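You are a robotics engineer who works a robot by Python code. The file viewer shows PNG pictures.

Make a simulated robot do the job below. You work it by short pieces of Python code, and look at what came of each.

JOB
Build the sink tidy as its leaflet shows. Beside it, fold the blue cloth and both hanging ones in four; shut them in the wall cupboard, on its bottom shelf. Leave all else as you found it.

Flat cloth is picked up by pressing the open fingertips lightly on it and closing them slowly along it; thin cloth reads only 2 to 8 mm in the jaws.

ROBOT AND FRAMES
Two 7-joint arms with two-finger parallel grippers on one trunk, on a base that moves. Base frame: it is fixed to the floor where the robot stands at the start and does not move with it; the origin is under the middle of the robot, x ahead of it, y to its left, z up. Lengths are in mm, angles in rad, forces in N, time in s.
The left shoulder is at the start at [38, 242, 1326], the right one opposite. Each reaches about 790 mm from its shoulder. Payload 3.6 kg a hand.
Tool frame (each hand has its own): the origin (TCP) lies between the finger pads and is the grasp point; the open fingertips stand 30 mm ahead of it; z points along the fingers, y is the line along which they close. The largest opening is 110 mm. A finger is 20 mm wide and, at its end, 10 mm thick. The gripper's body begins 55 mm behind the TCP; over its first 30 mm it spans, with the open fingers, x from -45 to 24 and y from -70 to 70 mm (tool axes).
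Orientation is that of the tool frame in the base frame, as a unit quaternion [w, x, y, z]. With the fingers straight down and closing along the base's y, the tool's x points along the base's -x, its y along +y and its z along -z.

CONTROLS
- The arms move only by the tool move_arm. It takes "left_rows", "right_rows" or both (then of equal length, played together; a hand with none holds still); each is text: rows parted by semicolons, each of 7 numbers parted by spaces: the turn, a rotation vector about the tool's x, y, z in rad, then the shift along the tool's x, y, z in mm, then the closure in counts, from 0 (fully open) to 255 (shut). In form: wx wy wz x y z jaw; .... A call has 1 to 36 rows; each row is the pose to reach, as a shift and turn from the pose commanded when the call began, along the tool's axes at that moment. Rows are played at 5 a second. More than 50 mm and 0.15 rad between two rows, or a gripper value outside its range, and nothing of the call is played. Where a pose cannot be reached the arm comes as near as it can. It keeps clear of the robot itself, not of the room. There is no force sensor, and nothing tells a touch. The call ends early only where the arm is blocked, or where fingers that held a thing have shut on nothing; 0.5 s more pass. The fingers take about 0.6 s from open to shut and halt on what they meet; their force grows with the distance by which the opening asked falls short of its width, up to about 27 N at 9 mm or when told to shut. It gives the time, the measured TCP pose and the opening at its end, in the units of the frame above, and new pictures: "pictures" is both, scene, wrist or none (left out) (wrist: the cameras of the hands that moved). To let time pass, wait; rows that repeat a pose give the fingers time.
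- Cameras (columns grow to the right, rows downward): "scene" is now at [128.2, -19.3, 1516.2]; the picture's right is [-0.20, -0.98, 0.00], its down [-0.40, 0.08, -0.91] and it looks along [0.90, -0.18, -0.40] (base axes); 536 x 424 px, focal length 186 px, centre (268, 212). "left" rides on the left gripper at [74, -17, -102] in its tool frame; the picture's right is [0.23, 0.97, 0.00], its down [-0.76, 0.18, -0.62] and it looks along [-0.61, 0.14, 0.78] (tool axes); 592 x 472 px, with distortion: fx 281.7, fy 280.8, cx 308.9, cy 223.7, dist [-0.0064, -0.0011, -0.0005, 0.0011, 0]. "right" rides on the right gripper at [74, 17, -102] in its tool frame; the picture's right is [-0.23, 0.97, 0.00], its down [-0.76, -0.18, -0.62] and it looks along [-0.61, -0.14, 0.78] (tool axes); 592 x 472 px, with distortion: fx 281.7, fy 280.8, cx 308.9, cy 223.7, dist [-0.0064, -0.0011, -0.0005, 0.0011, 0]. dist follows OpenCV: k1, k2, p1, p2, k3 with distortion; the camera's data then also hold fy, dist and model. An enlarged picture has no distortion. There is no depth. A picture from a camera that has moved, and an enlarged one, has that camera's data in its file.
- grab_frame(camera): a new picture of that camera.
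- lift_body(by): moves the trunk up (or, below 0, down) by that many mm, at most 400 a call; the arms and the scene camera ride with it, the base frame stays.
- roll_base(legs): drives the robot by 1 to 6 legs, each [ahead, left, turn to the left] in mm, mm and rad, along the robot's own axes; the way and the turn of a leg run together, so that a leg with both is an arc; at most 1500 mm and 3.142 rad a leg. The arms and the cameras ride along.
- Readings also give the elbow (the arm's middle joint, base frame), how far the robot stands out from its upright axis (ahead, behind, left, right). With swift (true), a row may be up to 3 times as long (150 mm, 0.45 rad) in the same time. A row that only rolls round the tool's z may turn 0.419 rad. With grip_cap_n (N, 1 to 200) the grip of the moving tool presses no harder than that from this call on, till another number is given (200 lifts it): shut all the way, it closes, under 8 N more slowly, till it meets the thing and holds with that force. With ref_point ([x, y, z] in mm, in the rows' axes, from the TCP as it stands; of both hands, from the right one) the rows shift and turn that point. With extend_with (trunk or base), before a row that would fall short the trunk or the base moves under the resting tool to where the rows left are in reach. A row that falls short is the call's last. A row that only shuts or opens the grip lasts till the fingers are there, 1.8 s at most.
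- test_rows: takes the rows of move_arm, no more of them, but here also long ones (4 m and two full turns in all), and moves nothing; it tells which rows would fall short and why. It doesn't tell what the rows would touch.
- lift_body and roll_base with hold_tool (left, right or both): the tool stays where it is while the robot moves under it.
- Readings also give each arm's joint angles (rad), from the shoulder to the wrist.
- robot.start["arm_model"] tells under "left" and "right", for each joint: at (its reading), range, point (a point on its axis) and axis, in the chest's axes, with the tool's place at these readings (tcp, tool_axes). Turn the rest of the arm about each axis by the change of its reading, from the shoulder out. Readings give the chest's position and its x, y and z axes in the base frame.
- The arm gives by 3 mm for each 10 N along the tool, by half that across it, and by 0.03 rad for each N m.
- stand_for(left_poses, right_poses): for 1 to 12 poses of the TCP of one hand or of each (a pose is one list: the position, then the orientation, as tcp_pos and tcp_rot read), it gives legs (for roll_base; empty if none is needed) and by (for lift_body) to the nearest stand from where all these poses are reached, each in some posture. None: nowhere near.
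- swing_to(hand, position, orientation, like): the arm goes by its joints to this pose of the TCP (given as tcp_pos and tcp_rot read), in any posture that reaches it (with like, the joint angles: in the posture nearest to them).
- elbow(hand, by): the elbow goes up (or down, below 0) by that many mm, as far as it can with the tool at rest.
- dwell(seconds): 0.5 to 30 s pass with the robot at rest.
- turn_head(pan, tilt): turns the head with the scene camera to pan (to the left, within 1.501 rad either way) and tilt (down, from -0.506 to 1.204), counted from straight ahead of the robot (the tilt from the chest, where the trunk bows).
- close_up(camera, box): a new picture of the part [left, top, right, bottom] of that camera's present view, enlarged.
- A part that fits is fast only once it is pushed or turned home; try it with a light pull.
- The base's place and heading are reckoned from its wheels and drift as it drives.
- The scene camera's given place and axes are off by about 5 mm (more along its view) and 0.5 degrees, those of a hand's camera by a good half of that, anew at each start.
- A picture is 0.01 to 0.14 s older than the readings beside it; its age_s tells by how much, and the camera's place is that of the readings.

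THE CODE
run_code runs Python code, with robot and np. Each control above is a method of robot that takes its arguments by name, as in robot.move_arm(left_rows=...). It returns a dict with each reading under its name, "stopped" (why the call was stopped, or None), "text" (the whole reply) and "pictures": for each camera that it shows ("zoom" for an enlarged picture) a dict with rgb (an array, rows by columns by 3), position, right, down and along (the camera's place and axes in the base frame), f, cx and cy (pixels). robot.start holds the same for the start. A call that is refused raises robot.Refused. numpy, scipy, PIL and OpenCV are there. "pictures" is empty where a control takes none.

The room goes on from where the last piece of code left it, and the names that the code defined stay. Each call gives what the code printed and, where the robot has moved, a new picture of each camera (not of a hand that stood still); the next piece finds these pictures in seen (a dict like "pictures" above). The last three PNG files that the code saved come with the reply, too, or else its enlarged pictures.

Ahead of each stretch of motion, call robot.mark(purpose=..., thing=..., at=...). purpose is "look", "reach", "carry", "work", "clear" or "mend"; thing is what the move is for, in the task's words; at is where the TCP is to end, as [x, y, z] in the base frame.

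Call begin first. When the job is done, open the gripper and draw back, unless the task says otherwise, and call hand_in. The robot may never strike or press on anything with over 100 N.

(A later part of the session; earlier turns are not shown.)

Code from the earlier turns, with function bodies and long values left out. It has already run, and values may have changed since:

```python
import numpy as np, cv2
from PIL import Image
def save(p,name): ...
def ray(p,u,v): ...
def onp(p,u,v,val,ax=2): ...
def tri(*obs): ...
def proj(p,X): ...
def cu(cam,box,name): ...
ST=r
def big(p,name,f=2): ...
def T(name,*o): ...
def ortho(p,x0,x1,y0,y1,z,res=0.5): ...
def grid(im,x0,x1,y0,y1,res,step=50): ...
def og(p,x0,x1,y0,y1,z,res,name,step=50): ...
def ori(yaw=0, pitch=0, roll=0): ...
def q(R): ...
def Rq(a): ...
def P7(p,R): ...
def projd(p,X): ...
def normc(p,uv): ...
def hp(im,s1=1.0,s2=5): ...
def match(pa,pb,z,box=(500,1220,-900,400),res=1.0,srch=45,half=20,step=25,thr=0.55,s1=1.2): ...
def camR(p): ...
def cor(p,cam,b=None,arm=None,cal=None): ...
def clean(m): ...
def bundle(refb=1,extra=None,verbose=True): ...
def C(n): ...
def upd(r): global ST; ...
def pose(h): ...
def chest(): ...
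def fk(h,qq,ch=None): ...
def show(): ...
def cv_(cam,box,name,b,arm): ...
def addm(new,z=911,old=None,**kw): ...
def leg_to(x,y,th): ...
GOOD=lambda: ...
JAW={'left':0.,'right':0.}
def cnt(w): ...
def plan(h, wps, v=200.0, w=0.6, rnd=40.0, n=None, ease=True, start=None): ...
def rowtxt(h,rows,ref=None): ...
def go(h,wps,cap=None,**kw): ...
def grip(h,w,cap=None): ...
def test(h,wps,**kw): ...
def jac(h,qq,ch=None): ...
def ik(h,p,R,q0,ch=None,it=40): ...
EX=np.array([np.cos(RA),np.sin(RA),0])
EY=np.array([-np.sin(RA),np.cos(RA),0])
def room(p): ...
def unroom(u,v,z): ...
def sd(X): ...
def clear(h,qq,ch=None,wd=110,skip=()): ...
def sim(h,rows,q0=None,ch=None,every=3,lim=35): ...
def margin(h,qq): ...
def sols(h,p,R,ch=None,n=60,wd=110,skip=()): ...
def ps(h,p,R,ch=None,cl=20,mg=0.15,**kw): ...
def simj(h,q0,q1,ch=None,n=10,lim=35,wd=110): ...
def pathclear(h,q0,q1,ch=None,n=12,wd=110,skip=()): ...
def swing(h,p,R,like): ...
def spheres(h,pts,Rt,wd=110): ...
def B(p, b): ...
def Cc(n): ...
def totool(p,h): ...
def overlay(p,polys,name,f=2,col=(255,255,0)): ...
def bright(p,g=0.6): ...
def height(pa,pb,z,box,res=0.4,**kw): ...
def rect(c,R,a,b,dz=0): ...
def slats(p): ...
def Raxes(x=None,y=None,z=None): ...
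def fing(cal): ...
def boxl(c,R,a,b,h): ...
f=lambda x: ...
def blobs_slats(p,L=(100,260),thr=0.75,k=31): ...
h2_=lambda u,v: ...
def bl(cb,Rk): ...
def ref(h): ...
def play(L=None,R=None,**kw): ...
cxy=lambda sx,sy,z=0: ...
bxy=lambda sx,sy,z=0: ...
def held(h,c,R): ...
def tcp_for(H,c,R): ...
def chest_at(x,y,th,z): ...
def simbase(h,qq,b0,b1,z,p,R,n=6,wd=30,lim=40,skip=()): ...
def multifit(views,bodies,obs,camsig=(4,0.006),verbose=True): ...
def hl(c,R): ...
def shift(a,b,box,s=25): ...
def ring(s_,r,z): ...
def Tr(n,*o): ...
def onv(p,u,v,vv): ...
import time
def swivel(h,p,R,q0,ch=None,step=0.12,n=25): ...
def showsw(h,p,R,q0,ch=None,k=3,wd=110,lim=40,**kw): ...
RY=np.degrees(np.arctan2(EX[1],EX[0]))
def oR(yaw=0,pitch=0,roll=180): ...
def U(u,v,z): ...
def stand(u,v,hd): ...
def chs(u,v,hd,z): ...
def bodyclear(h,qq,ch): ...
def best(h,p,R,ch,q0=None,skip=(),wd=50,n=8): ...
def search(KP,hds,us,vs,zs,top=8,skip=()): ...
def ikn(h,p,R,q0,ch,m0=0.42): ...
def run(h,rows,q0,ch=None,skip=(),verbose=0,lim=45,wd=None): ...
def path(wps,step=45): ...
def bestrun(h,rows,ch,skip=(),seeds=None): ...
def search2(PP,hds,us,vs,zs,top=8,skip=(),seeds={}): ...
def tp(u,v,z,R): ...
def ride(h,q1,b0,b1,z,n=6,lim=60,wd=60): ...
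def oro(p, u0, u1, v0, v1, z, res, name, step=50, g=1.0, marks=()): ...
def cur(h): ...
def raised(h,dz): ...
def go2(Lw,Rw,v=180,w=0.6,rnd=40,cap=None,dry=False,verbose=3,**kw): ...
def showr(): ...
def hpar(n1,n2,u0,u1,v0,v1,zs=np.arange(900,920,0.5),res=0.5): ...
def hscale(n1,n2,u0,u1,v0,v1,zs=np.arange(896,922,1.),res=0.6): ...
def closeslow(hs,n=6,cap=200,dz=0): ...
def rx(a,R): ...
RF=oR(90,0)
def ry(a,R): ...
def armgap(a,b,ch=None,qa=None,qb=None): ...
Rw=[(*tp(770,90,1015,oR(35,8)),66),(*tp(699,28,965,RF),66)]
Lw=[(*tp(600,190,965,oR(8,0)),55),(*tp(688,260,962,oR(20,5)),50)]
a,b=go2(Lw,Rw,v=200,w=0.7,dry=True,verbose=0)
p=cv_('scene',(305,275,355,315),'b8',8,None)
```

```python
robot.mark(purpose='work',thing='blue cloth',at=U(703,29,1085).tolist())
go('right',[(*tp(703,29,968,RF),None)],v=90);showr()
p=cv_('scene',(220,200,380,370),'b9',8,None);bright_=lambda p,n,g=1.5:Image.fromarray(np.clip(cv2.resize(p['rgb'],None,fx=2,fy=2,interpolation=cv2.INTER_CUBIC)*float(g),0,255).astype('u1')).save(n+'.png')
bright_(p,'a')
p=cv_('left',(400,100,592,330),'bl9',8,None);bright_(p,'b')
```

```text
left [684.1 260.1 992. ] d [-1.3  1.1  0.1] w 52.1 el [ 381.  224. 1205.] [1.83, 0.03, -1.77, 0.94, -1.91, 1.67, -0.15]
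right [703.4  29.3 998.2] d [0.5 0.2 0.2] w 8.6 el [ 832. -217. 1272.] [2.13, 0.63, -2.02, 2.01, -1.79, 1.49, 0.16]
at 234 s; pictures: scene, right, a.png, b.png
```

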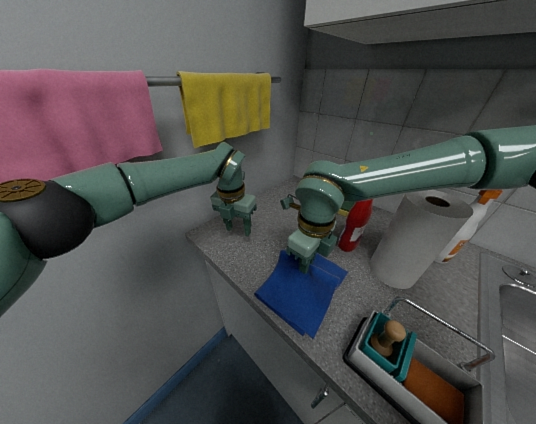

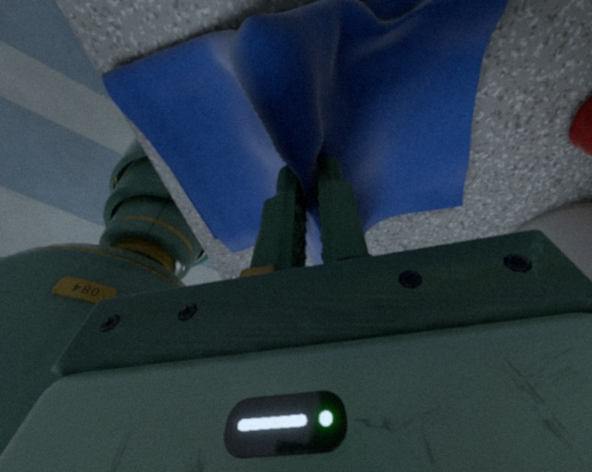

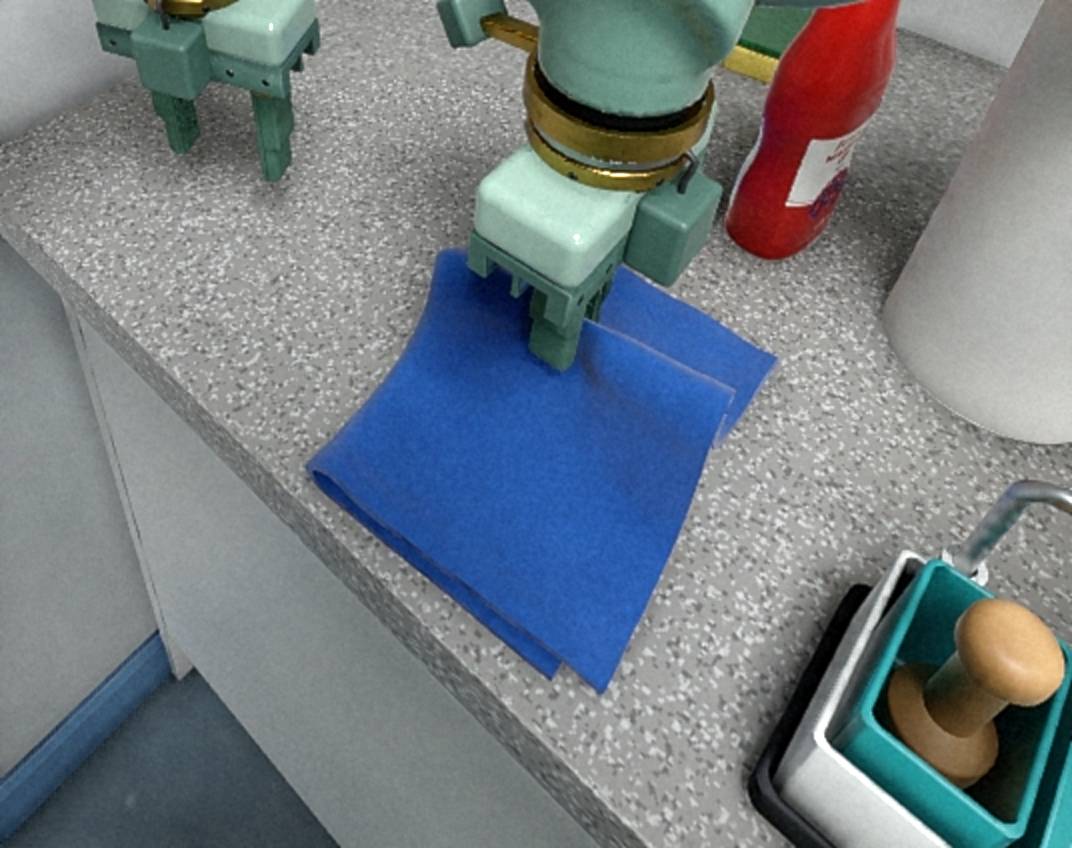

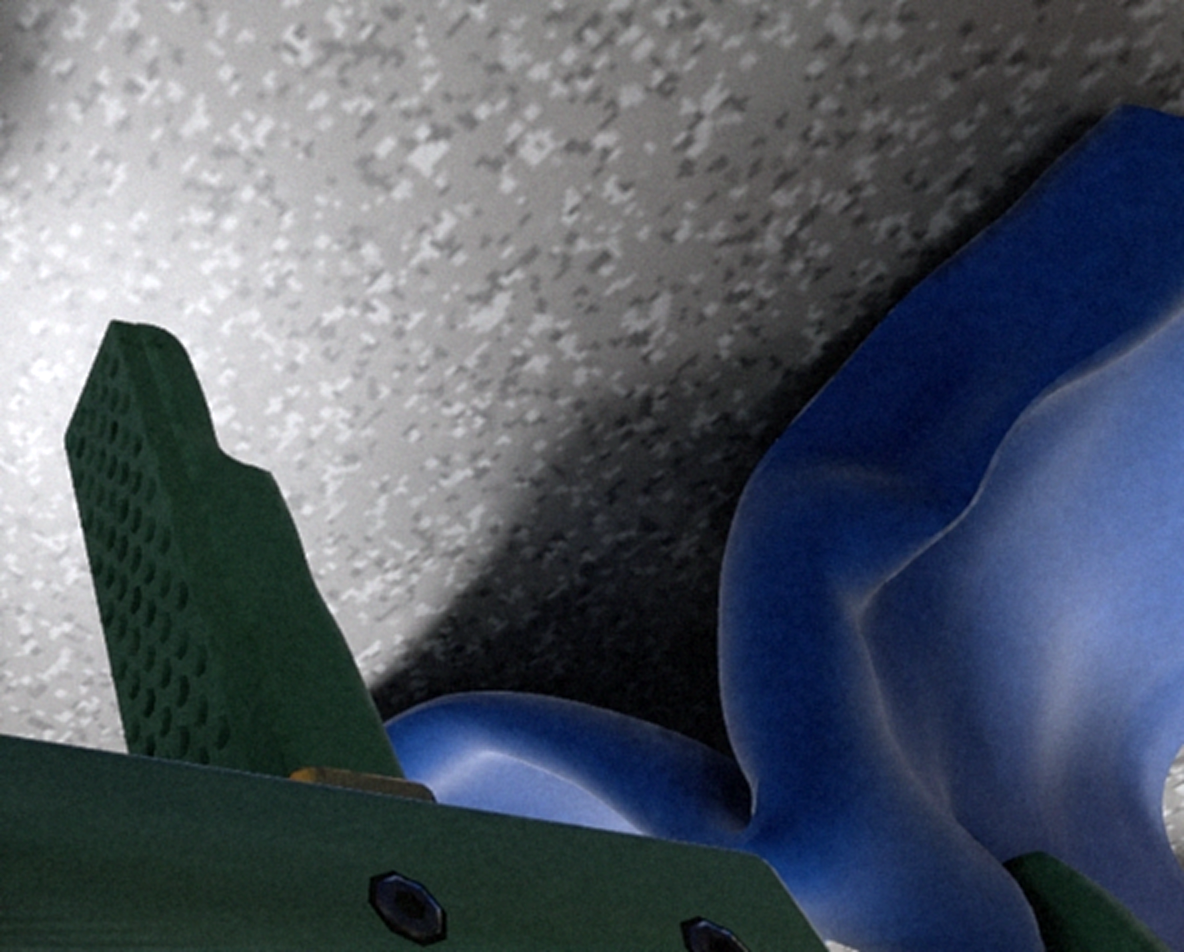

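```python
prof=[(712,1056,0),(700,1030,0),(660,1000,-10),(618,964,-24),(592,940,-34),(581,930,-40)]
Rw=[(*tp(u,27,z,ry(a,RF)),None) for u,z,a in prof]
b=plan('right',Rw,start=(*ref('right'),JAW['right']),v=110,w=0.6,rnd=15);print(run('right',b,ST['right_joint angles'],verbose=2)[0])
_=armgap([(*ref('left'),130)]*len(b),b)
```

```text
r 0 [ 704.   29. 1003.] el [ 832. -218. 1274.] [2.13, 0.64, -2.02, 2.01, -1.78, 1.5, 0.14] {}
r 2 [ 707.   28. 1039.] el [ 828. -227. 1292.] [2.21, 0.65, -2.0, 1.99, -1.72, 1.57, 0.07] {}
r 4 [ 711.   27. 1078.] el [ 822. -237. 1311.] [2.29, 0.66, -1.97, 1.96, -1.67, 1.66, -0.01] {}
r 6 [ 693.   27. 1055.] el [ 821. -223. 1305.] [2.25, 0.62, -1.97, 2.02, -1.71, 1.6, 0.11] {}
r 8 [ 658.   27. 1032.] el [ 802. -184. 1311.] [2.24, 0.48, -1.99, 2.11, -1.83, 1.59, 0.36] {}
r 10 [ 625.   27. 1006.] el [ 768. -133. 1316.] [2.23, 0.28, -2.02, 2.16, -1.95, 1.62, 0.59] {}
r 12 [592.  27. 979.] el [ 715.  -79. 1310.] [2.2, 0.04, -2.06, 2.14, -2.04, 1.7, 0.78] {}
r 14 [565.  27. 956.] el [ 673.  -38. 1274.] [2.09, -0.15, -2.06, 2.07, -2.21, 1.95, 0.81] {'lim': (41, '')}
r 15 [562.  27. 953.] el [ 672.  -33. 1261.] [2.04, -0.16, -2.05, 2.05, -2.28, 2.04, 0.78] {'lim': (38, '')}
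(38, 'lim:', 15)
[68, 76, 79, 78, 79, 77, 73, 70, 71, 71, 76, 81, 90, 99, 90, 88] (68, 'body', 'cam')
at 234 s; pictures: none, as the robot has not moved
```

```python
robot.mark(purpose='work',thing='blue cloth',at=U(562,27,953).tolist())
Rw1=[(*tp(712,27,1056,RF),None)]
b=plan('right',Rw1,start=(*ref('right'),JAW['right']),v=120)
b+=plan('right',Rw[1:],start=b[-1],v=100,rnd=15)
play(R=b);showr()
p=cv_('scene',(200,220,380,380),'b10',8,None);bright_(p,'a')
p=cv_('right',(100,0,500,300),'br10',8,None);bright_(p,'b')
```

```text
left [684.2 260.  992. ] d [-1.3  1.   0.1] w 52.1 el [ 381.  225. 1204.] [1.83, 0.03, -1.77, 0.94, -1.91, 1.67, -0.15]
right [562.2  27.5 952.4] d [ 0.5  0.4 -0.6] w 8.6 el [ 645.  -35. 1294.] [2.18, -0.23, -2.12, 2.06, -2.08, 1.81, 0.89]
at 239 s; pictures: scene, right, a.png, b.png
```

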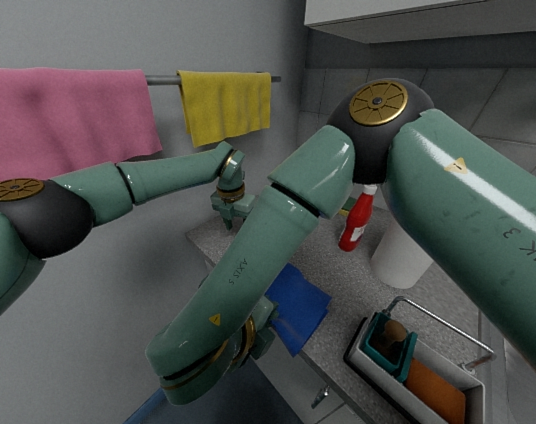

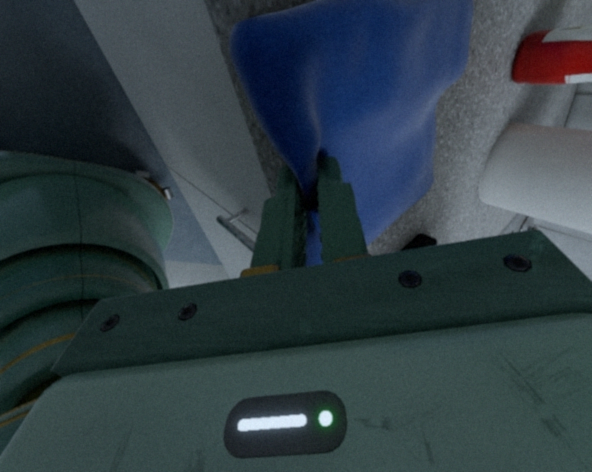

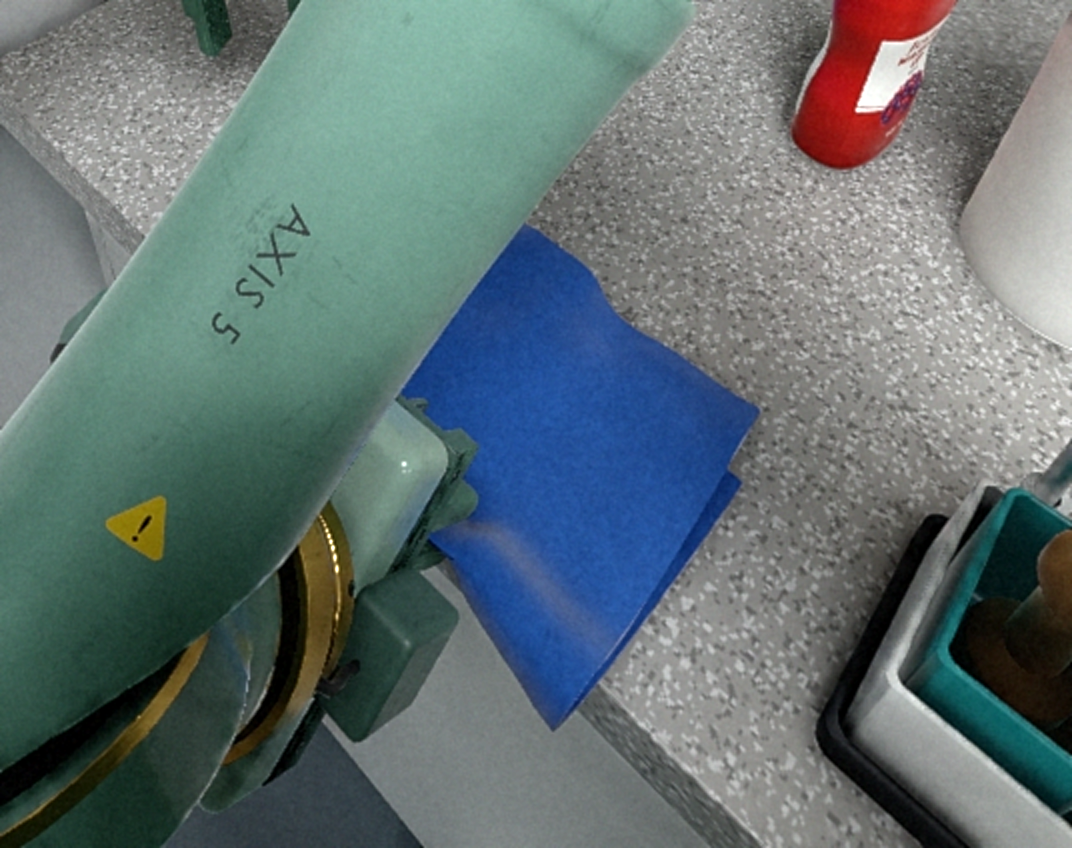

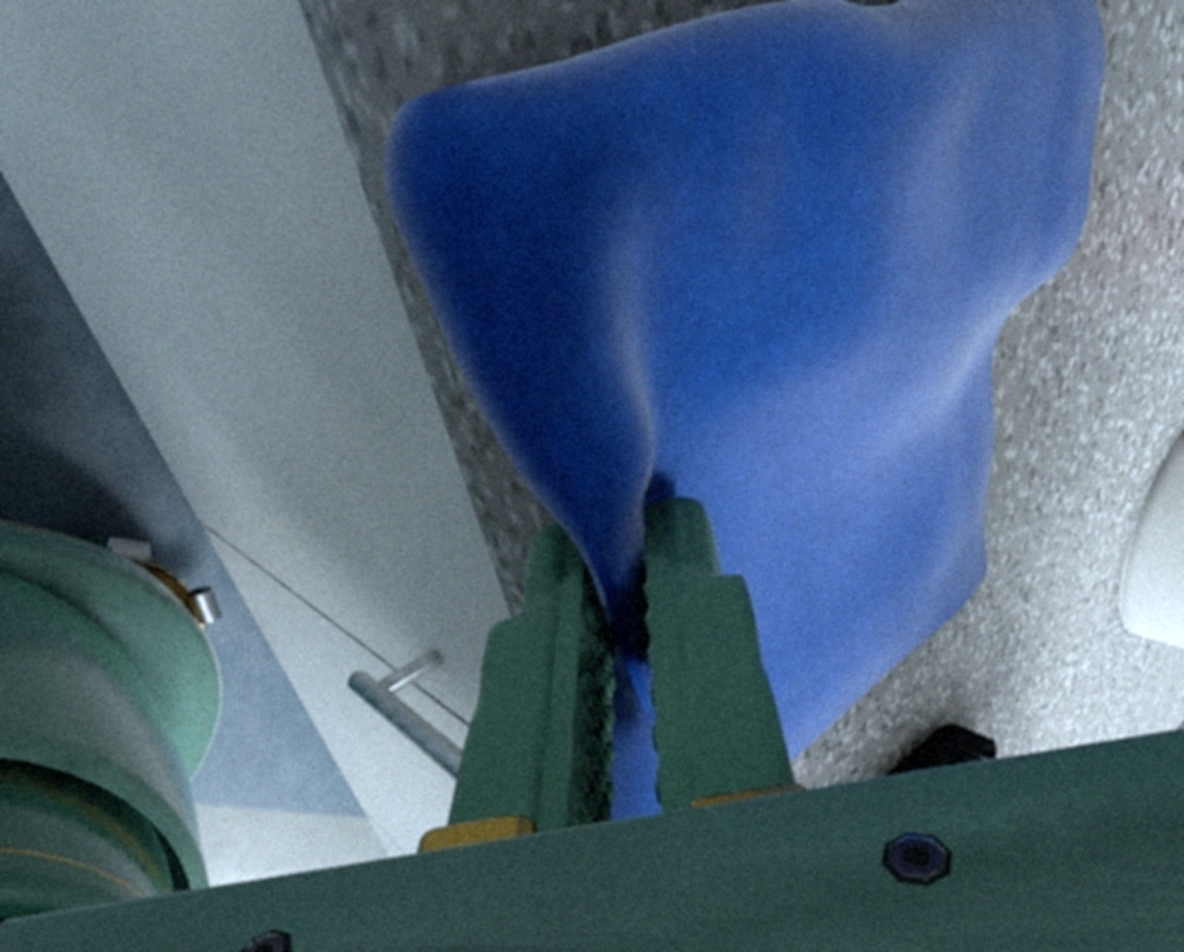

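```python
Ra=ry(-40,RF)
Rw=[(*tp(578,27,931,Ra),42,30),(*tp(535,27,960,ry(-36,RF)),50),(*tp(545,20,1020,ry(-20,RF)),50),(*tp(640,10,1080,RF),50)]
b=plan('right',Rw,start=(*ref('right'),JAW['right']),v=160,w=0.7,rnd=20);print(run('right',b,ST['right_joint angles'],verbose=3)[0])
robot.mark(purpose='clear',thing='blue cloth',at=U(640,10,1110).tolist())
play(R=b);showr()
p=cv_('scene',(210,220,370,380),'b11',8,None);bright_(p,'a');im=oro(Cc('b11'),500,800,-120,180,920,0.4,'b',g=1.6)
```

```text
r 0 [561.  27. 953.] el [ 654.  -33. 1283.] [2.13, -0.21, -2.09, 2.05, -2.14, 1.89, 0.86] {'lim': (28, '')}
r 3 [522.  26. 988.] el [ 669.  -33. 1264.] [2.04, -0.17, -1.87, 2.05, -2.25, 2.16, 0.71] {'self': (31, ''), 'lim': (37, '')}
r 6 [ 560.   18. 1063.] el [ 771. -107. 1264.] [2.01, 0.25, -1.56, 2.16, -2.14, 2.15, 0.47] {}
r 9 [ 633.   11. 1106.] el [ 829. -195. 1255.] [2.0, 0.58, -1.46, 2.1, -1.97, 2.1, 0.15] {}
r 10 [ 640.   10. 1110.] el [ 832. -202. 1254.] [2.0, 0.61, -1.45, 2.09, -1.95, 2.1, 0.12] {}
(28, 'lim:', 0)
left [684.1 260.2 991.9] d [-1.3  1.2  0. ] w 52.1 el [ 381.  225. 1204.] [1.83, 0.03, -1.77, 0.94, -1.91, 1.67, -0.15]
right [ 640.5   10.2 1109.3] d [ 0.5  0.1 -0.7] w 50.2 el [ 815. -221. 1314.] [2.27, 0.6, -1.75, 2.09, -1.67, 1.78, 0.19]
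at 241 s; pictures: scene, right, a.png, b.png
```

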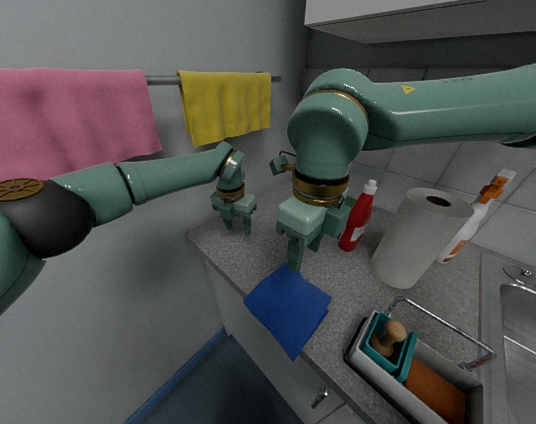

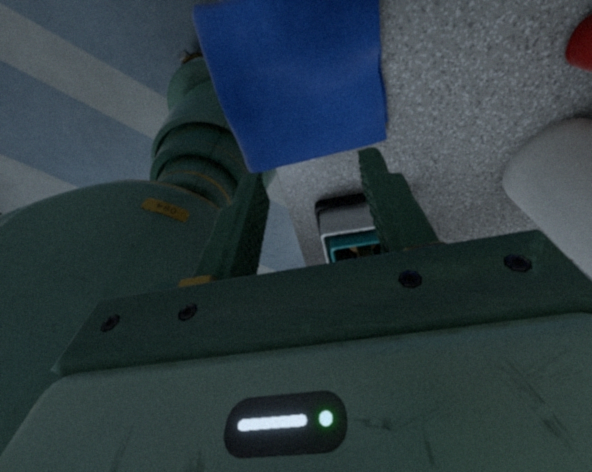

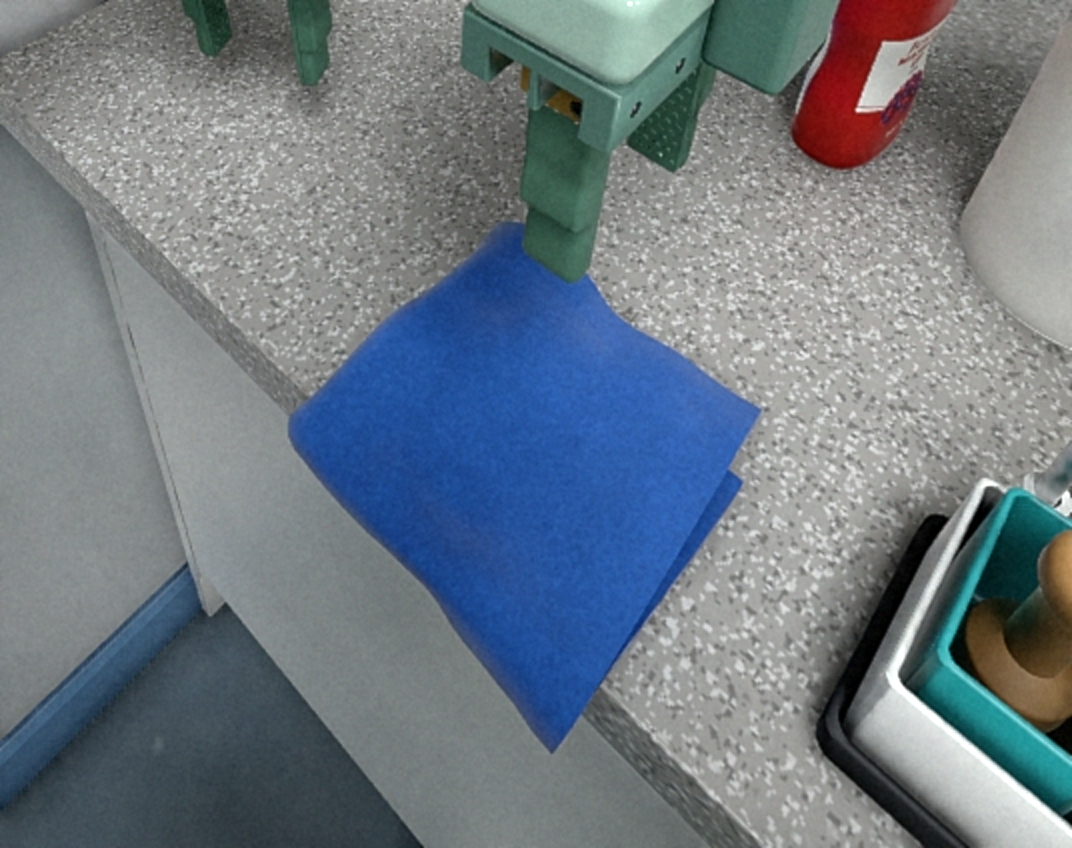

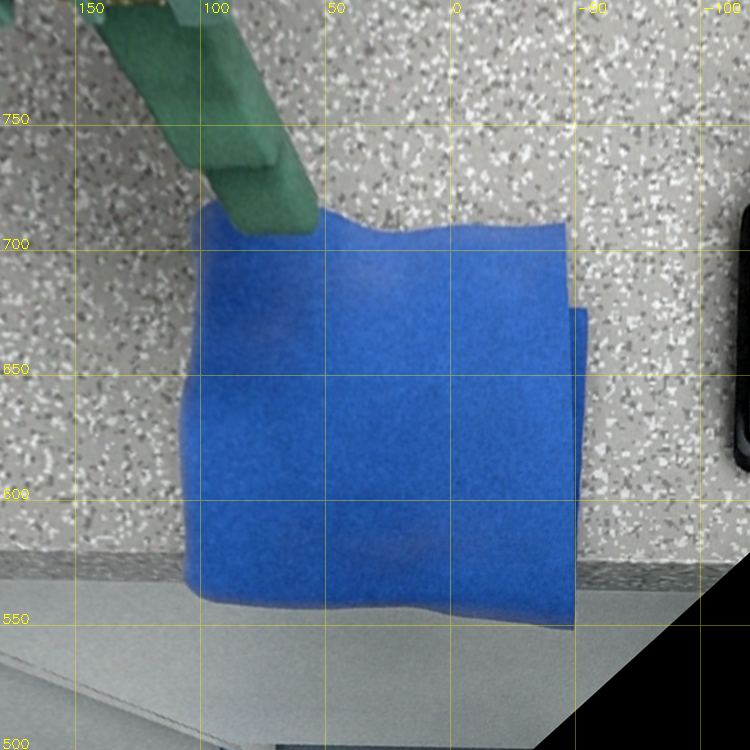

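```python
def railR(t=40,p=0): return rx(t,oR(0,p))
def railpath(u,R,v0=355,z0=1333):
    zt=R.apply([0,0,1]);c=U(u,v0,z0)
    return [(c-95*zt,R),(c-15*zt,R),(c-90*zt,R),(c-70*zt-EY*130,R)]
t0=time.time()
for tl in(40,55):
    PP={'left':path(railpath(355,railR(tl,0))),'right':path(railpath(540,railR(tl,0)))}
    r1=search2(PP,(45,55,65,75),(100,170,240,310),(-300,-250,-200,-150,-100),(1180,1280,1380),top=8,skip=('pink','rail'));print(time.time()-t0)
```

```text
(38, 45, 100, -150, 1380, [((38, 'wall:finger', 2), [1.64, 0.09, -0.9, 1.0, -2.51, 1.74, 1.06]), ((38, 'wall:finger', 2), [2.17, 0.33, -1.73, 1.63, -2.59, 2.39, -0.52])])
(38, 45, 100, -100, 1380, [((38, 'wall:finger', 2), [1.59, 0.26, -0.92, 1.3, -2.47, 1.81, 1.15]), ((38, 'wall:finger', 2), [2.4, 0.2, -1.95, 1.69, -2.14, 2.09, -0.21])])
(38, 45, 170, -150, 1380, [((38, 'wall:finger', 2), [1.62, 0.06, -0.95, 1.21, -2.55, 1.78, 1.26]), ((38, 'wall:finger', 2), [2.32, 0.51, -1.83, 1.92, -2.42, 2.3, -0.38])])
(38, 55, 100, -200, 1380, [((38, 'wall:finger', 2), [1.64, 0.2, -0.89, 0.98, -2.54, 1.73, 1.09]), ((38, 'wall:finger', 2), [2.15, 0.13, -1.79, 1.33, -2.42, 2.09, -0.57])])
(38, 55, 100, -150, 1280, [((38, 'wall:finger', 2), [1.88, 0.31, -0.91, 1.1, -2.5, 1.98, 1.07]), ((38, 'wall:finger', 2), [2.36, 0.06, -1.65, 1.24, -2.52, 2.41, -0.84])])
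(38, 55, 100, -150, 1380, [((38, 'wall:finger', 2), [1.59, 0.38, -0.91, 1.3, -2.51, 1.81, 1.19]), ((38, 'wall:finger', 2), [2.12, 0.11, -1.67, 1.44, -2.58, 2.29, -0.58])])
(38, 55, 100, -100, 1380, [((38, 'wall:finger', 2), [1.56, 0.53, -0.91, 1.53, -2.47, 1.86, 1.26]), ((38, 'wall:finger', 2), [2.16, 0.05, -1.65, 1.51, -2.54, 2.36, -0.5])])
(38, 55, 170, -200, 1280, [((38, 'wall:finger', 2), [1.91, 0.09, -0.92, 0.96, -2.55, 1.92, 1.16]), ((38, 'wall:finger', 2), [2.37, 0.32, -1.65, 1.47, -2.53, 2.39, -0.86])])
38.497151613235474
(41, 45, 100, -200, 1380, [((41, 'wall:finger', 2), [1.46, 0.09, -0.81, 1.12, -2.53, 1.4, 1.2]), ((41, 'wall:finger', 2), [2.29, 0.27, -2.03, 1.72, -2.54, 2.14, -0.26])])
(41, 45, 100, -150, 1380, [((41, 'wall:finger', 2), [1.42, 0.26, -0.84, 1.4, -2.51, 1.47, 1.29]), ((41, 'wall:finger', 2), [2.33, 0.19, -2.0, 1.78, -2.49, 2.21, -0.2])])
(41, 45, 170, -200, 1380, [((41, 'wall:finger', 2), [1.55, 0.13, -1.07, 1.31, -2.44, 1.31, 1.54]), ((41, 'wall:finger', 2), [2.38, 0.46, -2.05, 2.01, -2.56, 2.19, -0.22])])
(41, 55, 100, -200, 1380, [((41, 'wall:finger', 2), [1.41, 0.37, -0.81, 1.39, -2.55, 1.47, 1.33]), ((41, 'wall:finger', 2), [2.23, 0.07, -1.96, 1.53, -2.51, 2.03, -0.31])])
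(41, 55, 170, -250, 1280, [((41, 'wall:finger', 2), [1.8, 0.18, -1.0, 1.16, -2.44, 1.49, 1.45]), ((41, 'wall:finger', 2), [2.47, 0.32, -1.92, 1.62, -2.47, 2.08, -0.56])])
(41, 55, 170, -250, 1380, [((41, 'wall:finger', 2), [1.56, 0.24, -1.08, 1.27, -2.47, 1.31, 1.57]), ((41, 'wall:finger', 2), [2.25, 0.33, -1.98, 1.74, -2.57, 2.0, -0.32])])
(41, 55, 170, -200, 1380, [((41, 'wall:finger', 2), [1.55, 0.4, -1.09, 1.54, -2.48, 1.37, 1.67]), ((41, 'wall:finger', 2), [2.3, 0.27, -1.96, 1.84, -2.54, 2.08, -0.24])])
(41, 55, 240, -250, 1380, [((41, 'wall:finger', 2), [2.12, 0.18, -1.95, 1.37, -1.86, 0.72, 2.21]), ((41, 'wall:finger', 2), [2.44, 0.48, -2.15, 2.0, -2.46, 1.87, -0.18])])
82.20721626281738
at 241 s; pictures: none, as the robot has not moved
```

```python
def laypath(u,p=0,v1=272,t0=40):
    pr=[(v1,1045,t0),(v1-20,1018,t0),(v1-60,985,35),(v1-100,945,32),(v1-122,923,30)]
    return [tp(u,v,z,railR(a,p)) for v,z,a in pr]
t0=time.time();res=[]
for hd in(48,55,62):
  for u0 in(200,240,280):
    for v0 in(-240,-210,-180,-150):
      for z in(1240,1300):
        ch=chs(u0,v0,hd,z);det=[]
        for h,ur,ul,pp in(('right',540,785,8),('left',355,600,0)):
            rp=railpath(ur,railR(42,pp));P=path(rp+[tp(ul-30,240,1150,railR(42,pp))]+laypath(ul,pp),step=70)
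            b,Q=bestrun(h,P,ch,skip=('pink','rail'));det.append((b,None if Q is None else np.round(Q[0],2).tolist()))
            if b[0]<0: break
        sc=min(d[0][0] for d in det)
        if sc>=0: res.append((sc,hd,u0,v0,z,det))
res.sort(key=lambda r:-r[0])
for r in res[:10]: print(r)
print(time.time()-t0)
```

```text
(18, 55, 280, -210, 1300, [((19, 'roll:fore', 17), [1.99, -0.03, -1.22, 1.15, -2.48, 1.81, 1.63]), ((18, 'lim:', 17), [2.4, 0.67, -1.67, 1.89, -2.55, 2.42, -0.82])])
(17, 55, 280, -240, 1300, [((17, 'lim:', 2), [2.1, -0.11, -1.41, 0.94, -2.21, 1.6, 1.64]), ((26, 'lim:', 17), [2.37, 0.69, -1.68, 1.82, -2.57, 2.37, -0.87])])
(15, 48, 240, -180, 1300, [((24, 'bA:cam', 17), [1.98, -0.04, -1.19, 1.16, -2.43, 1.76, 1.56]), ((15, 'self:', 6), [2.48, 0.66, -1.72, 1.93, -2.55, 2.53, -0.76])])
(14, 55, 280, -210, 1240, [((14, 'roll:fore', 17), [2.55, -0.07, -1.89, 1.0, -1.49, 1.36, 1.7]), ((26, 'self:', 6), [2.59, 0.62, -1.68, 1.75, -2.52, 2.51, -1.0])])
(12, 48, 240, -210, 1300, [((12, 'lim:', 2), [2.09, -0.12, -1.38, 0.94, -2.16, 1.56, 1.57]), ((25, 'lim:', 17), [2.45, 0.69, -1.74, 1.88, -2.58, 2.48, -0.81])])
(12, 48, 240, -180, 1240, [((24, 'bA:cam', 17), [2.17, -0.09, -1.16, 1.01, -2.37, 1.84, 1.46]), ((12, 'self:', 6), [2.71, 0.61, -1.79, 1.8, -2.43, 2.54, -0.88])])
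(6, 62, 280, -240, 1240, [((15, 'roll:fore', 17), [2.53, 0.0, -1.94, 1.0, -1.55, 1.39, 1.71]), ((6, 'lim:', 17), [2.47, 0.49, -1.61, 1.58, -2.52, 2.37, -1.03])])
(5, 48, 280, -180, 1300, [((24, 'bA:cam', 17), [2.0, -0.1, -1.2, 1.17, -2.44, 1.78, 1.63]), ((5, 'self:', 6), [2.53, 0.77, -1.73, 2.04, -2.55, 2.57, -0.8])])
(4, 55, 240, -210, 1240, [((24, 'roll:fore', 17), [2.23, 0.01, -1.33, 1.0, -2.23, 1.76, 1.53]), ((4, 'lim:', 17), [2.54, 0.51, -1.67, 1.64, -2.53, 2.48, -0.97])])
(3, 48, 280, -210, 1300, [((3, 'lim:', 2), [2.11, -0.18, -1.39, 0.96, -2.17, 1.58, 1.65]), ((34, 'self:', 6), [2.51, 0.81, -1.75, 1.99, -2.58, 2.52, -0.85])])
46.367650508880615
at 241 s; pictures: none, as the robot has not moved
```

```python
bnow=np.array(ST['robot x, y, heading']);print(room(np.r_[bnow[:2],0]),np.degrees(bnow[2])-RY)
def lifted(dz,b=None):
    out={};z0=ST['chest position'][2];b=bnow if b is None else b
    for h in('left','right'):
        p,R=pose(h);q1=np.array(ST[h+'_joint angles'])
        for t in np.linspace(0,1,6): q1,e=ikn(h,p+[0,0,dz*t],R,q1,chest_at(*b,z0+dz*t))
        out[h]=(q1,(p+[0,0,dz],R))
    return out,chest_at(*b,z0+dz)
o,ch=lifted(120)
def pickpath(ur,ul,pp,v0=355,z0=1333,t=42):
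    R=railR(t,pp);zt=R.apply([0,0,1]);c=U(ur,v0,z0)
    return [(c-95*zt,R),(c-15*zt,R),(c-70*zt,R),(c-50*zt-EY*90+EX*40,R),tp(ul-40,225,1170,R)]+laypath(ul,pp)
PL=path([o['left'][1],(U(560,190,1200),railR(15,0))]+pickpath(355,600,0),step=60);PR=path([o['right'][1],(U(620,100,1300),rx(20,oR(40,0)))]+pickpath(540,785,8),step=60)
print(run('left',PL,o['left'][0],ch,skip=('rail',),verbose=2)[0]);print(run('right',PR,o['right'][0],ch,skip=('rail',),verbose=2)[0])
```

```text
[ 312.5 -215.7    0. ] 51.20851094900511
l 0 [ 684.  260. 1112.] el [ 390.  178. 1302.] [1.65, -0.09, -1.59, 0.64, -2.12, 1.79, -0.38] {'yellow': (9, 'body')}
l 2 [ 601.  213. 1171.] el [ 314.  235. 1357.] [1.84, 0.22, -1.66, 1.42, -2.18, 1.93, -0.22] {}
l 4 [ 526.  207. 1234.] el [ 255.  245. 1415.] [2.05, 0.39, -1.7, 1.77, -2.2, 2.06, -0.25] {}
l 6 [ 457.  241. 1302.] el [ 182.  239. 1461.] [2.28, 0.57, -1.77, 1.93, -2.23, 2.15, -0.38] {}
l 8 [ 389.  275. 1370.] el [ 108.  218. 1488.] [2.54, 0.74, -1.87, 2.0, -2.29, 2.23, -0.59] {'pink': (34, 'finger')}
l 10 [ 355.  318. 1374.] el [  72.  225. 1466.] [2.54, 0.87, -1.9, 2.03, -2.44, 2.23, -0.72] {'pink': (15, 'finger')}
l 11 [ 355.  345. 1344.] el [  67.  231. 1454.] [2.51, 0.91, -1.98, 2.02, -2.44, 2.1, -0.65] {'wall': (39, 'finger'), 'pink': (-15, 'finger')}
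l 12 [ 355.  308. 1385.] el [  73.  220. 1474.] [2.57, 0.86, -1.89, 2.02, -2.43, 2.27, -0.74] {'pink': (26, 'finger')}
l 14 [ 395.  232. 1370.] el [ 127.  214. 1497.] [2.52, 0.67, -1.78, 2.11, -2.37, 2.36, -0.52] {}
l 16 [ 461.  221. 1299.] el [ 206.  228. 1473.] [2.31, 0.48, -1.79, 2.06, -2.44, 2.27, -0.27] {}
l 18 [ 527.  210. 1228.] el [ 282.  219. 1444.] [2.16, 0.26, -1.89, 1.9, -2.45, 2.11, -0.07] {}
l 20 [ 573.  221. 1151.] el [ 330.  210. 1401.] [2.01, 0.12, -2.01, 1.71, -2.45, 1.92, 0.05] {}
l 22 [ 600.  253. 1068.] el [ 356.  206. 1349.] [1.85, 0.04, -2.13, 1.49, -2.43, 1.7, 0.12] {}
l 24 [ 600.  195. 1010.] el [ 374.  194. 1310.] [1.73, -0.03, -2.12, 1.5, -2.45, 1.69, 0.23] {}
l 26 [600. 135. 949.] el [ 391.  173. 1263.] [1.58, -0.11, -2.12, 1.45, -2.48, 1.67, 0.33] {}
(-15, 'pink:finger', 11)
r 0 [ 641.   10. 1229.] el [ 795. -235. 1437.] [2.19, 0.58, -1.81, 1.98, -1.67, 1.76, 0.11] {'cupboard': (0, 'upper'), 'dhandle': (-53, 'upper')}
r 1 [ 636.   28. 1243.] el [ 793. -231. 1437.] [2.18, 0.56, -1.76, 1.94, -1.66, 1.73, 0.29] {'cupboard': (2, 'upper'), 'dhandle': (-52, 'upper')}
r 2 [ 632.   46. 1258.] el [ 791. -227. 1438.] [2.18, 0.55, -1.73, 1.91, -1.67, 1.7, 0.48] {'cupboard': (4, 'upper'), 'dhandle': (-50, 'upper')}
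r 3 [ 628.   64. 1272.] el [ 788. -221. 1441.] [2.18, 0.53, -1.69, 1.88, -1.69, 1.67, 0.67] {'cupboard': (7, 'upper'), 'dhandle': (-46, 'upper')}
r 4 [ 624.   82. 1286.] el [ 783. -215. 1444.] [2.18, 0.5, -1.67, 1.84, -1.72, 1.64, 0.87] {'cupboard': (12, 'upper'), 'dhandle': (-38, 'upper')}
r 5 [ 620.  100. 1300.] el [ 776. -207. 1449.] [2.19, 0.47, -1.65, 1.81, -1.75, 1.61, 1.07] {'cupboard': (19, 'upper'), 'dhandle': (-29, 'upper')}
r 6 [ 601.  138. 1321.] el [ 758. -181. 1454.] [2.19, 0.36, -1.61, 1.7, -1.79, 1.57, 1.24] {'cupboard': (37, 'upper'), 'dhandle': (3, 'upper')}
r 8 [ 564.  215. 1362.] el [ 706. -131. 1464.] [2.2, 0.13, -1.58, 1.42, -1.88, 1.52, 1.56] {}
r 10 [ 527.  292. 1403.] el [ 626.  -83. 1466.] [2.23, -0.17, -1.57, 1.01, -1.97, 1.48, 1.78] {'lim': (37, '')}
r 12 [ 538.  345. 1344.] el [ 600.  -48. 1415.] [2.06, -0.31, -1.57, 0.75, -2.04, 1.38, 1.69] {'wall': (39, 'finger'), 'pink': (-15, 'finger'), 'lim': (8, '')}
r 14 [ 552.  270. 1377.] el [ 669. -101. 1461.] [2.19, -0.02, -1.59, 1.24, -2.01, 1.44, 1.89] {'pink': (42, 'finger')}
r 16 [ 607.  227. 1334.] el [ 735. -142. 1443.] [2.13, 0.23, -1.63, 1.56, -2.08, 1.38, 2.0] {}
r 18 [ 674.  216. 1263.] el [ 779. -168. 1398.] [1.99, 0.39, -1.69, 1.66, -2.17, 1.24, 2.01] {'cupboard': (19, 'upper'), 'dhandle': (15, 'upper')}
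r 20 [ 741.  205. 1192.] el [ 808. -194. 1351.] [1.84, 0.52, -1.74, 1.65, -2.22, 1.08, 1.96] {'cupboard': (22, 'upper'), 'dhandle': (33, 'upper')}
r 22 [ 767.  237. 1109.] el [ 796. -165. 1302.] [1.67, 0.43, -1.77, 1.41, -2.23, 0.92, 1.91] {}
r 24 [ 781.  233. 1041.] el [ 793. -164. 1264.] [1.55, 0.42, -1.8, 1.33, -2.27, 0.81, 1.93] {}
r 26 [781. 156. 970.] el [ 811. -202. 1246.] [1.49, 0.55, -1.89, 1.5, -2.38, 0.85, 2.0] {'roll': (30, 'fore'), 'bsh': (43, 'cam'), 'bA': (39, 'cam')}
r 27 [781. 135. 949.] el [ 814. -212. 1239.] [1.46, 0.58, -1.91, 1.53, -2.41, 0.85, 2.01] {'roll': (20, 'fore'), 'bneck': (42, 'cam'), 'bsh': (31, 'cam'), 'bA': (24, 'cam')}
(-53, 'dhandle:upper', 0)
at 241 s; pictures: none, as the robot has not moved
```

```python
def pickpath(ur,ul,pp,v0=355,z0=1333,t=42):
    R=railR(t,pp);zt=R.apply([0,0,1]);c=U(ur,v0,z0)
    return [(c-95*zt,R),(c-15*zt,R),(c-70*zt,R),(c-35*zt-EY*95+EX*30,R),tp(ur+130,245,1150,R),tp(ul-10,265,1075,R)]+laypath(ul,pp)
t0=time.time();res=[]
for hd in(50,55,60):
  for u0 in(225,250,275):
    for v0 in(-210,-185,-160):
      for z in(1260,1310):
        ch=chs(u0,v0,hd,z);det=[]
        for h,ur,ul,pp in(('right',540,775,10),('left',355,590,0)):
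            P=path(pickpath(ur,ul,pp),step=70)
            b,Q=bestrun(h,P,ch,skip=('pink','rail'));det.append((b,None if Q is None else np.round(Q[0],2).tolist()))
            if b[0]<10: break
        sc=min(d[0][0] for d in det)
        if sc>=10: res.append((sc,hd,u0,v0,z,det))
res.sort(key=lambda r:-r[0])
for r in res[:10]: print(r)
print(time.time()-t0)
```

```text
(33, 50, 275, -185, 1260, [((33, 'lim:', 2), [2.53, -0.09, -1.87, 1.09, -1.51, 1.3, 1.77]), ((37, 'lim:', 16), [2.62, 0.7, -1.72, 1.91, -2.53, 2.59, -0.92])])
(30, 50, 275, -185, 1310, [((34, 'bA:cam', 16), [1.98, -0.07, -1.23, 1.2, -2.49, 1.8, 1.66]), ((30, 'lim:', 16), [2.46, 0.73, -1.71, 2.01, -2.55, 2.51, -0.76])])
(27, 50, 275, -160, 1260, [((34, 'bA:cam', 16), [2.57, -0.01, -1.85, 1.25, -1.54, 1.3, 1.85]), ((27, 'lim:', 16), [2.7, 0.66, -1.76, 1.94, -2.39, 2.52, -0.8])])
(26, 50, 250, -185, 1260, [((34, 'bA:cam', 16), [2.23, -0.04, -1.39, 1.09, -2.17, 1.68, 1.64]), ((26, 'lim:', 16), [2.59, 0.63, -1.71, 1.84, -2.53, 2.57, -0.89])])
(26, 55, 275, -210, 1260, [((34, 'bA:cam', 16), [2.51, -0.06, -1.9, 1.06, -1.55, 1.33, 1.77]), ((26, 'lim:', 16), [2.52, 0.63, -1.67, 1.79, -2.53, 2.48, -0.93])])
(24, 50, 250, -210, 1310, [((24, 'lim:', 2), [2.07, -0.09, -1.41, 1.03, -2.22, 1.58, 1.66]), ((26, 'lim:', 16), [2.49, 0.67, -1.83, 1.9, -2.42, 2.3, -0.68])])
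(21, 50, 225, -210, 1260, [((23, 'lim:', 2), [2.2, -0.1, -1.39, 0.9, -2.15, 1.64, 1.51]), ((21, 'lim:', 16), [2.53, 0.58, -1.72, 1.72, -2.55, 2.5, -0.91])])
(21, 50, 275, -160, 1310, [((34, 'bA:cam', 16), [1.98, -0.0, -1.23, 1.35, -2.49, 1.84, 1.71]), ((21, 'lim:', 16), [2.48, 0.7, -1.69, 2.06, -2.52, 2.55, -0.72])])
(19, 55, 275, -210, 1310, [((34, 'bA:cam', 16), [1.97, -0.03, -1.24, 1.17, -2.52, 1.81, 1.65]), ((19, 'lim:', 16), [2.37, 0.66, -1.67, 1.89, -2.56, 2.4, -0.79])])
(18, 50, 250, -185, 1310, [((34, 'bA:cam', 16), [1.96, -0.03, -1.22, 1.2, -2.48, 1.79, 1.62]), ((18, 'lim:', 16), [2.43, 0.66, -1.7, 1.94, -2.55, 2.49, -0.74])])
27.453882217407227
at 241 s; pictures: none, as the robot has not moved
```

```python
S2=(270,-185,51.2);b2=np.array(stand(*S2))
Lw=[(U(600,215,1040),oR(10,3),46),(U(470,190,1210),railR(35,0),46)]
Rw=[(U(650,90,1150),rx(10,oR(50,3)),46),(U(645,185,1225),railR(35,10),46)]
a,b=go2(Lw,Rw,v=200,w=0.7,dry=True,verbose=3);Qa,Qb=armgap(a,b)
ride('left',Qa[-1],bnow,b2,1181,n=2);ride('right',Qb[-1],bnow,b2,1181,n=2)
ch=chest_at(*b2,1260);d=np.r_[b2[:2]-bnow[:2],79]
for h,Q,r_,ur,ul,pp in(('left',Qa,a,355,590,0),('right',Qb,b,540,775,10)):
    P=path([(r_[-1][0]+d,r_[-1][1])]+pickpath(ur,ul,pp),step=70);print(run(h,P,Q[-1],ch,skip=('rail','pink'),verbose=2)[0])
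```

```text
l 0 [682. 257. 994.] el [ 379.  228. 1205.] [1.83, 0.04, -1.77, 0.97, -1.91, 1.67, -0.14] {'yellow': (33, 'fore')}
l 3 [ 632.  231. 1022.] el [ 333.  258. 1232.] [1.92, 0.22, -1.75, 1.34, -1.9, 1.71, -0.08] {'pink': (22, 'upper')}
l 6 [ 576.  210. 1072.] el [ 291.  267. 1278.] [2.08, 0.34, -1.76, 1.65, -1.93, 1.8, -0.04] {'rail': (32, 'upper'), 'pink': (17, 'upper')}
l 9 [ 527.  201. 1136.] el [ 259.  249. 1339.] [2.32, 0.38, -1.8, 1.86, -1.98, 1.94, -0.05] {'rail': (39, 'upper')}
l 12 [ 481.  192. 1196.] el [ 223.  218. 1392.] [2.56, 0.41, -1.83, 2.01, -2.01, 2.06, -0.13] {}
l 14 [ 470.  190. 1210.] el [ 217.  220. 1391.] [2.55, 0.43, -1.77, 2.04, -2.1, 2.18, -0.2] {}
(13, 'pink:upper', 5)
r 0 [ 640.   14. 1112.] el [ 815. -219. 1315.] [2.27, 0.6, -1.75, 2.08, -1.67, 1.78, 0.22] {}
r 3 [ 645.   53. 1132.] el [ 810. -208. 1317.] [2.26, 0.56, -1.71, 1.97, -1.71, 1.74, 0.54] {}
r 6 [ 649.   96. 1156.] el [ 800. -192. 1322.] [2.26, 0.5, -1.68, 1.87, -1.77, 1.7, 0.92] {}
r 9 [ 648.  135. 1185.] el [ 795. -182. 1323.] [2.25, 0.46, -1.62, 1.8, -1.86, 1.62, 1.33] {}
r 12 [ 646.  173. 1215.] el [ 781. -165. 1330.] [2.26, 0.39, -1.59, 1.73, -2.0, 1.59, 1.75] {}
r 14 [ 645.  185. 1225.] el [ 774. -158. 1333.] [2.27, 0.36, -1.58, 1.7, -2.05, 1.59, 1.88] {}
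(50, 'cupboard:upper', 4)
[86, 77, 69, 67, 53, 29, 12, 7, -1, -3, -26, -16, 5, 10, 11] (-26, 'cam', 'body')
l 0.00 [ 473.  194. 1207.] el [ 221.  225. 1389.] {}
l 0.50 [ 452.  209. 1207.] el [ 200.  240. 1389.] {}
l 1.00 [ 431.  224. 1207.] el [ 179.  256. 1389.] {}
r 0.00 [ 648.  189. 1221.] el [ 779. -152. 1331.] {'cupboard': (56, 'upper')}
r 0.50 [ 627.  205. 1221.] el [ 757. -137. 1331.] {}
r 1.00 [ 606.  220. 1221.] el [ 736. -122. 1331.] {}
l 0 [ 427.  221. 1289.] el [ 168.  238. 1470.] [2.49, 0.42, -1.81, 2.0, -2.11, 2.15, -0.22] {}
l 2 [ 379.  268. 1365.] el [ 105.  234. 1479.] [2.63, 0.59, -1.81, 1.94, -2.25, 2.32, -0.59] {}
l 4 [ 355.  318. 1374.] el [  79.  253. 1454.] [2.57, 0.71, -1.79, 1.92, -2.45, 2.39, -0.78] {}
l 6 [ 355.  308. 1385.] el [  81.  249. 1460.] [2.59, 0.69, -1.76, 1.9, -2.46, 2.44, -0.81] {}
l 8 [ 385.  237. 1359.] el [ 125.  235. 1478.] [2.58, 0.54, -1.71, 2.0, -2.35, 2.46, -0.56] {}
l 10 [ 435.  231. 1266.] el [ 192.  257. 1439.] [2.34, 0.4, -1.74, 2.05, -2.43, 2.34, -0.26] {}
l 12 [ 485.  225. 1172.] el [ 257.  253. 1402.] [2.19, 0.22, -1.89, 1.97, -2.44, 2.13, 0.02] {}
l 14 [ 580.  245. 1097.] el [ 332.  224. 1343.] [1.99, -0.02, -2.01, 1.52, -2.45, 1.91, 0.02] {}
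l 16 [ 590.  233. 1041.] el [ 349.  218. 1306.] [1.87, -0.08, -2.05, 1.45, -2.46, 1.84, 0.1] {}
l 18 [590. 156. 970.] el [ 369.  199. 1250.] [1.69, -0.17, -2.01, 1.43, -2.49, 1.84, 0.21] {'lim': (37, '')}
l 19 [590. 135. 949.] el [ 374.  191. 1233.] [1.63, -0.2, -2.01, 1.41, -2.5, 1.82, 0.24] {'lim': (31, '')}
(31, 'lim:', 19)
r 0 [ 602.  216. 1304.] el [ 719. -135. 1411.] [2.21, 0.34, -1.6, 1.64, -2.04, 1.56, 1.85] {}
r 2 [ 550.  267. 1370.] el [ 659.  -93. 1438.] [2.28, 0.11, -1.55, 1.33, -2.01, 1.58, 1.8] {}
r 4 [ 530.  319. 1373.] el [ 616.  -57. 1428.] [2.25, -0.08, -1.55, 1.06, -2.02, 1.52, 1.74] {}
r 6 [ 528.  309. 1384.] el [ 615.  -66. 1440.] [2.3, -0.06, -1.58, 1.09, -1.95, 1.51, 1.75] {}
r 8 [ 564.  237. 1359.] el [ 688. -125. 1441.] [2.31, 0.24, -1.59, 1.55, -2.0, 1.5, 1.92] {}
r 10 [ 614.  231. 1265.] el [ 735. -139. 1390.] [2.14, 0.39, -1.67, 1.74, -2.15, 1.35, 2.05] {}
r 12 [ 665.  225. 1172.] el [ 766. -155. 1335.] [1.96, 0.51, -1.77, 1.81, -2.3, 1.19, 2.12] {}
r 14 [ 760.  245. 1097.] el [ 779. -161. 1281.] [1.78, 0.55, -1.79, 1.53, -2.24, 0.93, 1.92] {}
r 16 [ 770.  233. 1041.] el [ 781. -164. 1254.] [1.69, 0.57, -1.83, 1.51, -2.28, 0.87, 1.95] {}
r 18 [770. 156. 970.] el [ 795. -205. 1237.] [1.63, 0.7, -1.93, 1.68, -2.38, 0.9, 2.0] {'roll': (36, 'fore')}
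r 19 [770. 135. 949.] el [ 797. -215. 1230.] [1.6, 0.73, -1.95, 1.71, -2.42, 0.9, 2.01] {'roll': (28, 'fore'), 'bsh': (42, 'cam'), 'bA': (34, 'cam')}
(28, 'roll:fore', 19)
at 241 s; pictures: none, as the robot has not moved
```

```python
Lw=[(U(595,205,1035),oR(10,3),46),(U(465,185,1205),railR(35,0),46)]
Rw=[(U(690,80,1150),rx(10,oR(35,3)),46),(U(680,180,1215),railR(35,5),46)]
a,b=go2(Lw,Rw,v=200,w=0.7,dry=True,verbose=4);Qa,Qb=armgap(a,b)
```

```text
l 0 [682. 257. 994.] el [ 379.  228. 1205.] [1.83, 0.04, -1.77, 0.97, -1.91, 1.67, -0.14] {'yellow': (34, 'fore')}
l 4 [ 610.  215. 1030.] el [ 315.  266. 1239.] [1.94, 0.28, -1.74, 1.49, -1.9, 1.72, -0.03] {'pink': (14, 'upper')}
l 8 [ 540.  196. 1107.] el [ 271.  258. 1316.] [2.22, 0.37, -1.78, 1.83, -1.97, 1.88, 0.01] {'rail': (30, 'upper'), 'pink': (33, 'upper')}
l 12 [ 476.  187. 1190.] el [ 222.  219. 1390.] [2.55, 0.42, -1.82, 2.05, -2.01, 2.06, -0.1] {}
l 14 [ 465.  185. 1205.] el [ 216.  221. 1390.] [2.55, 0.44, -1.77, 2.08, -2.1, 2.18, -0.17] {'self': (39, '')}
(11, 'pink:upper', 5)
r 0 [ 642.   12. 1111.] el [ 815. -221. 1314.] [2.27, 0.6, -1.75, 2.08, -1.67, 1.78, 0.21] {}
r 4 [ 667.   48. 1132.] el [ 817. -222. 1313.] [2.26, 0.61, -1.73, 1.96, -1.72, 1.75, 0.62] {}
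r 8 [ 687.   93. 1159.] el [ 812. -211. 1315.] [2.26, 0.57, -1.7, 1.83, -1.79, 1.71, 1.08] {}
r 12 [ 682.  163. 1204.] el [ 803. -186. 1311.] [2.21, 0.5, -1.58, 1.72, -1.92, 1.55, 1.64] {}
r 14 [ 680.  180. 1215.] el [ 799. -178. 1312.] [2.2, 0.46, -1.57, 1.69, -1.98, 1.51, 1.78] {}
(50, 'cupboard:upper', 7)
[87, 80, 76, 80, 68, 55, 48, 43, 37, 20, 14, 28, 49, 59, 60] (14, 'cam', 'body')
at 241 s; pictures: none, as the robot has not moved
```

```python
Lw=[(U(610,215,1085),oR(10,3),46),(U(465,180,1205),railR(35,0),46)]
Rw=[(U(700,70,1150),rx(10,oR(35,3)),46),(U(685,180,1215),railR(35,5),46)]
a,b=go2(Lw,Rw,v=200,w=0.7,dry=True,verbose=0);Qa,Qb=armgap(a,b)
```

```text
(22, 'pink:upper', 5)
(50, 'cupboard:upper', 7)
[87, 82, 79, 82, 82, 70, 59, 53, 48, 31, 19, 31, 53, 63, 63] (19, 'cam', 'body')
at 241 s; pictures: none, as the robot has not moved
```

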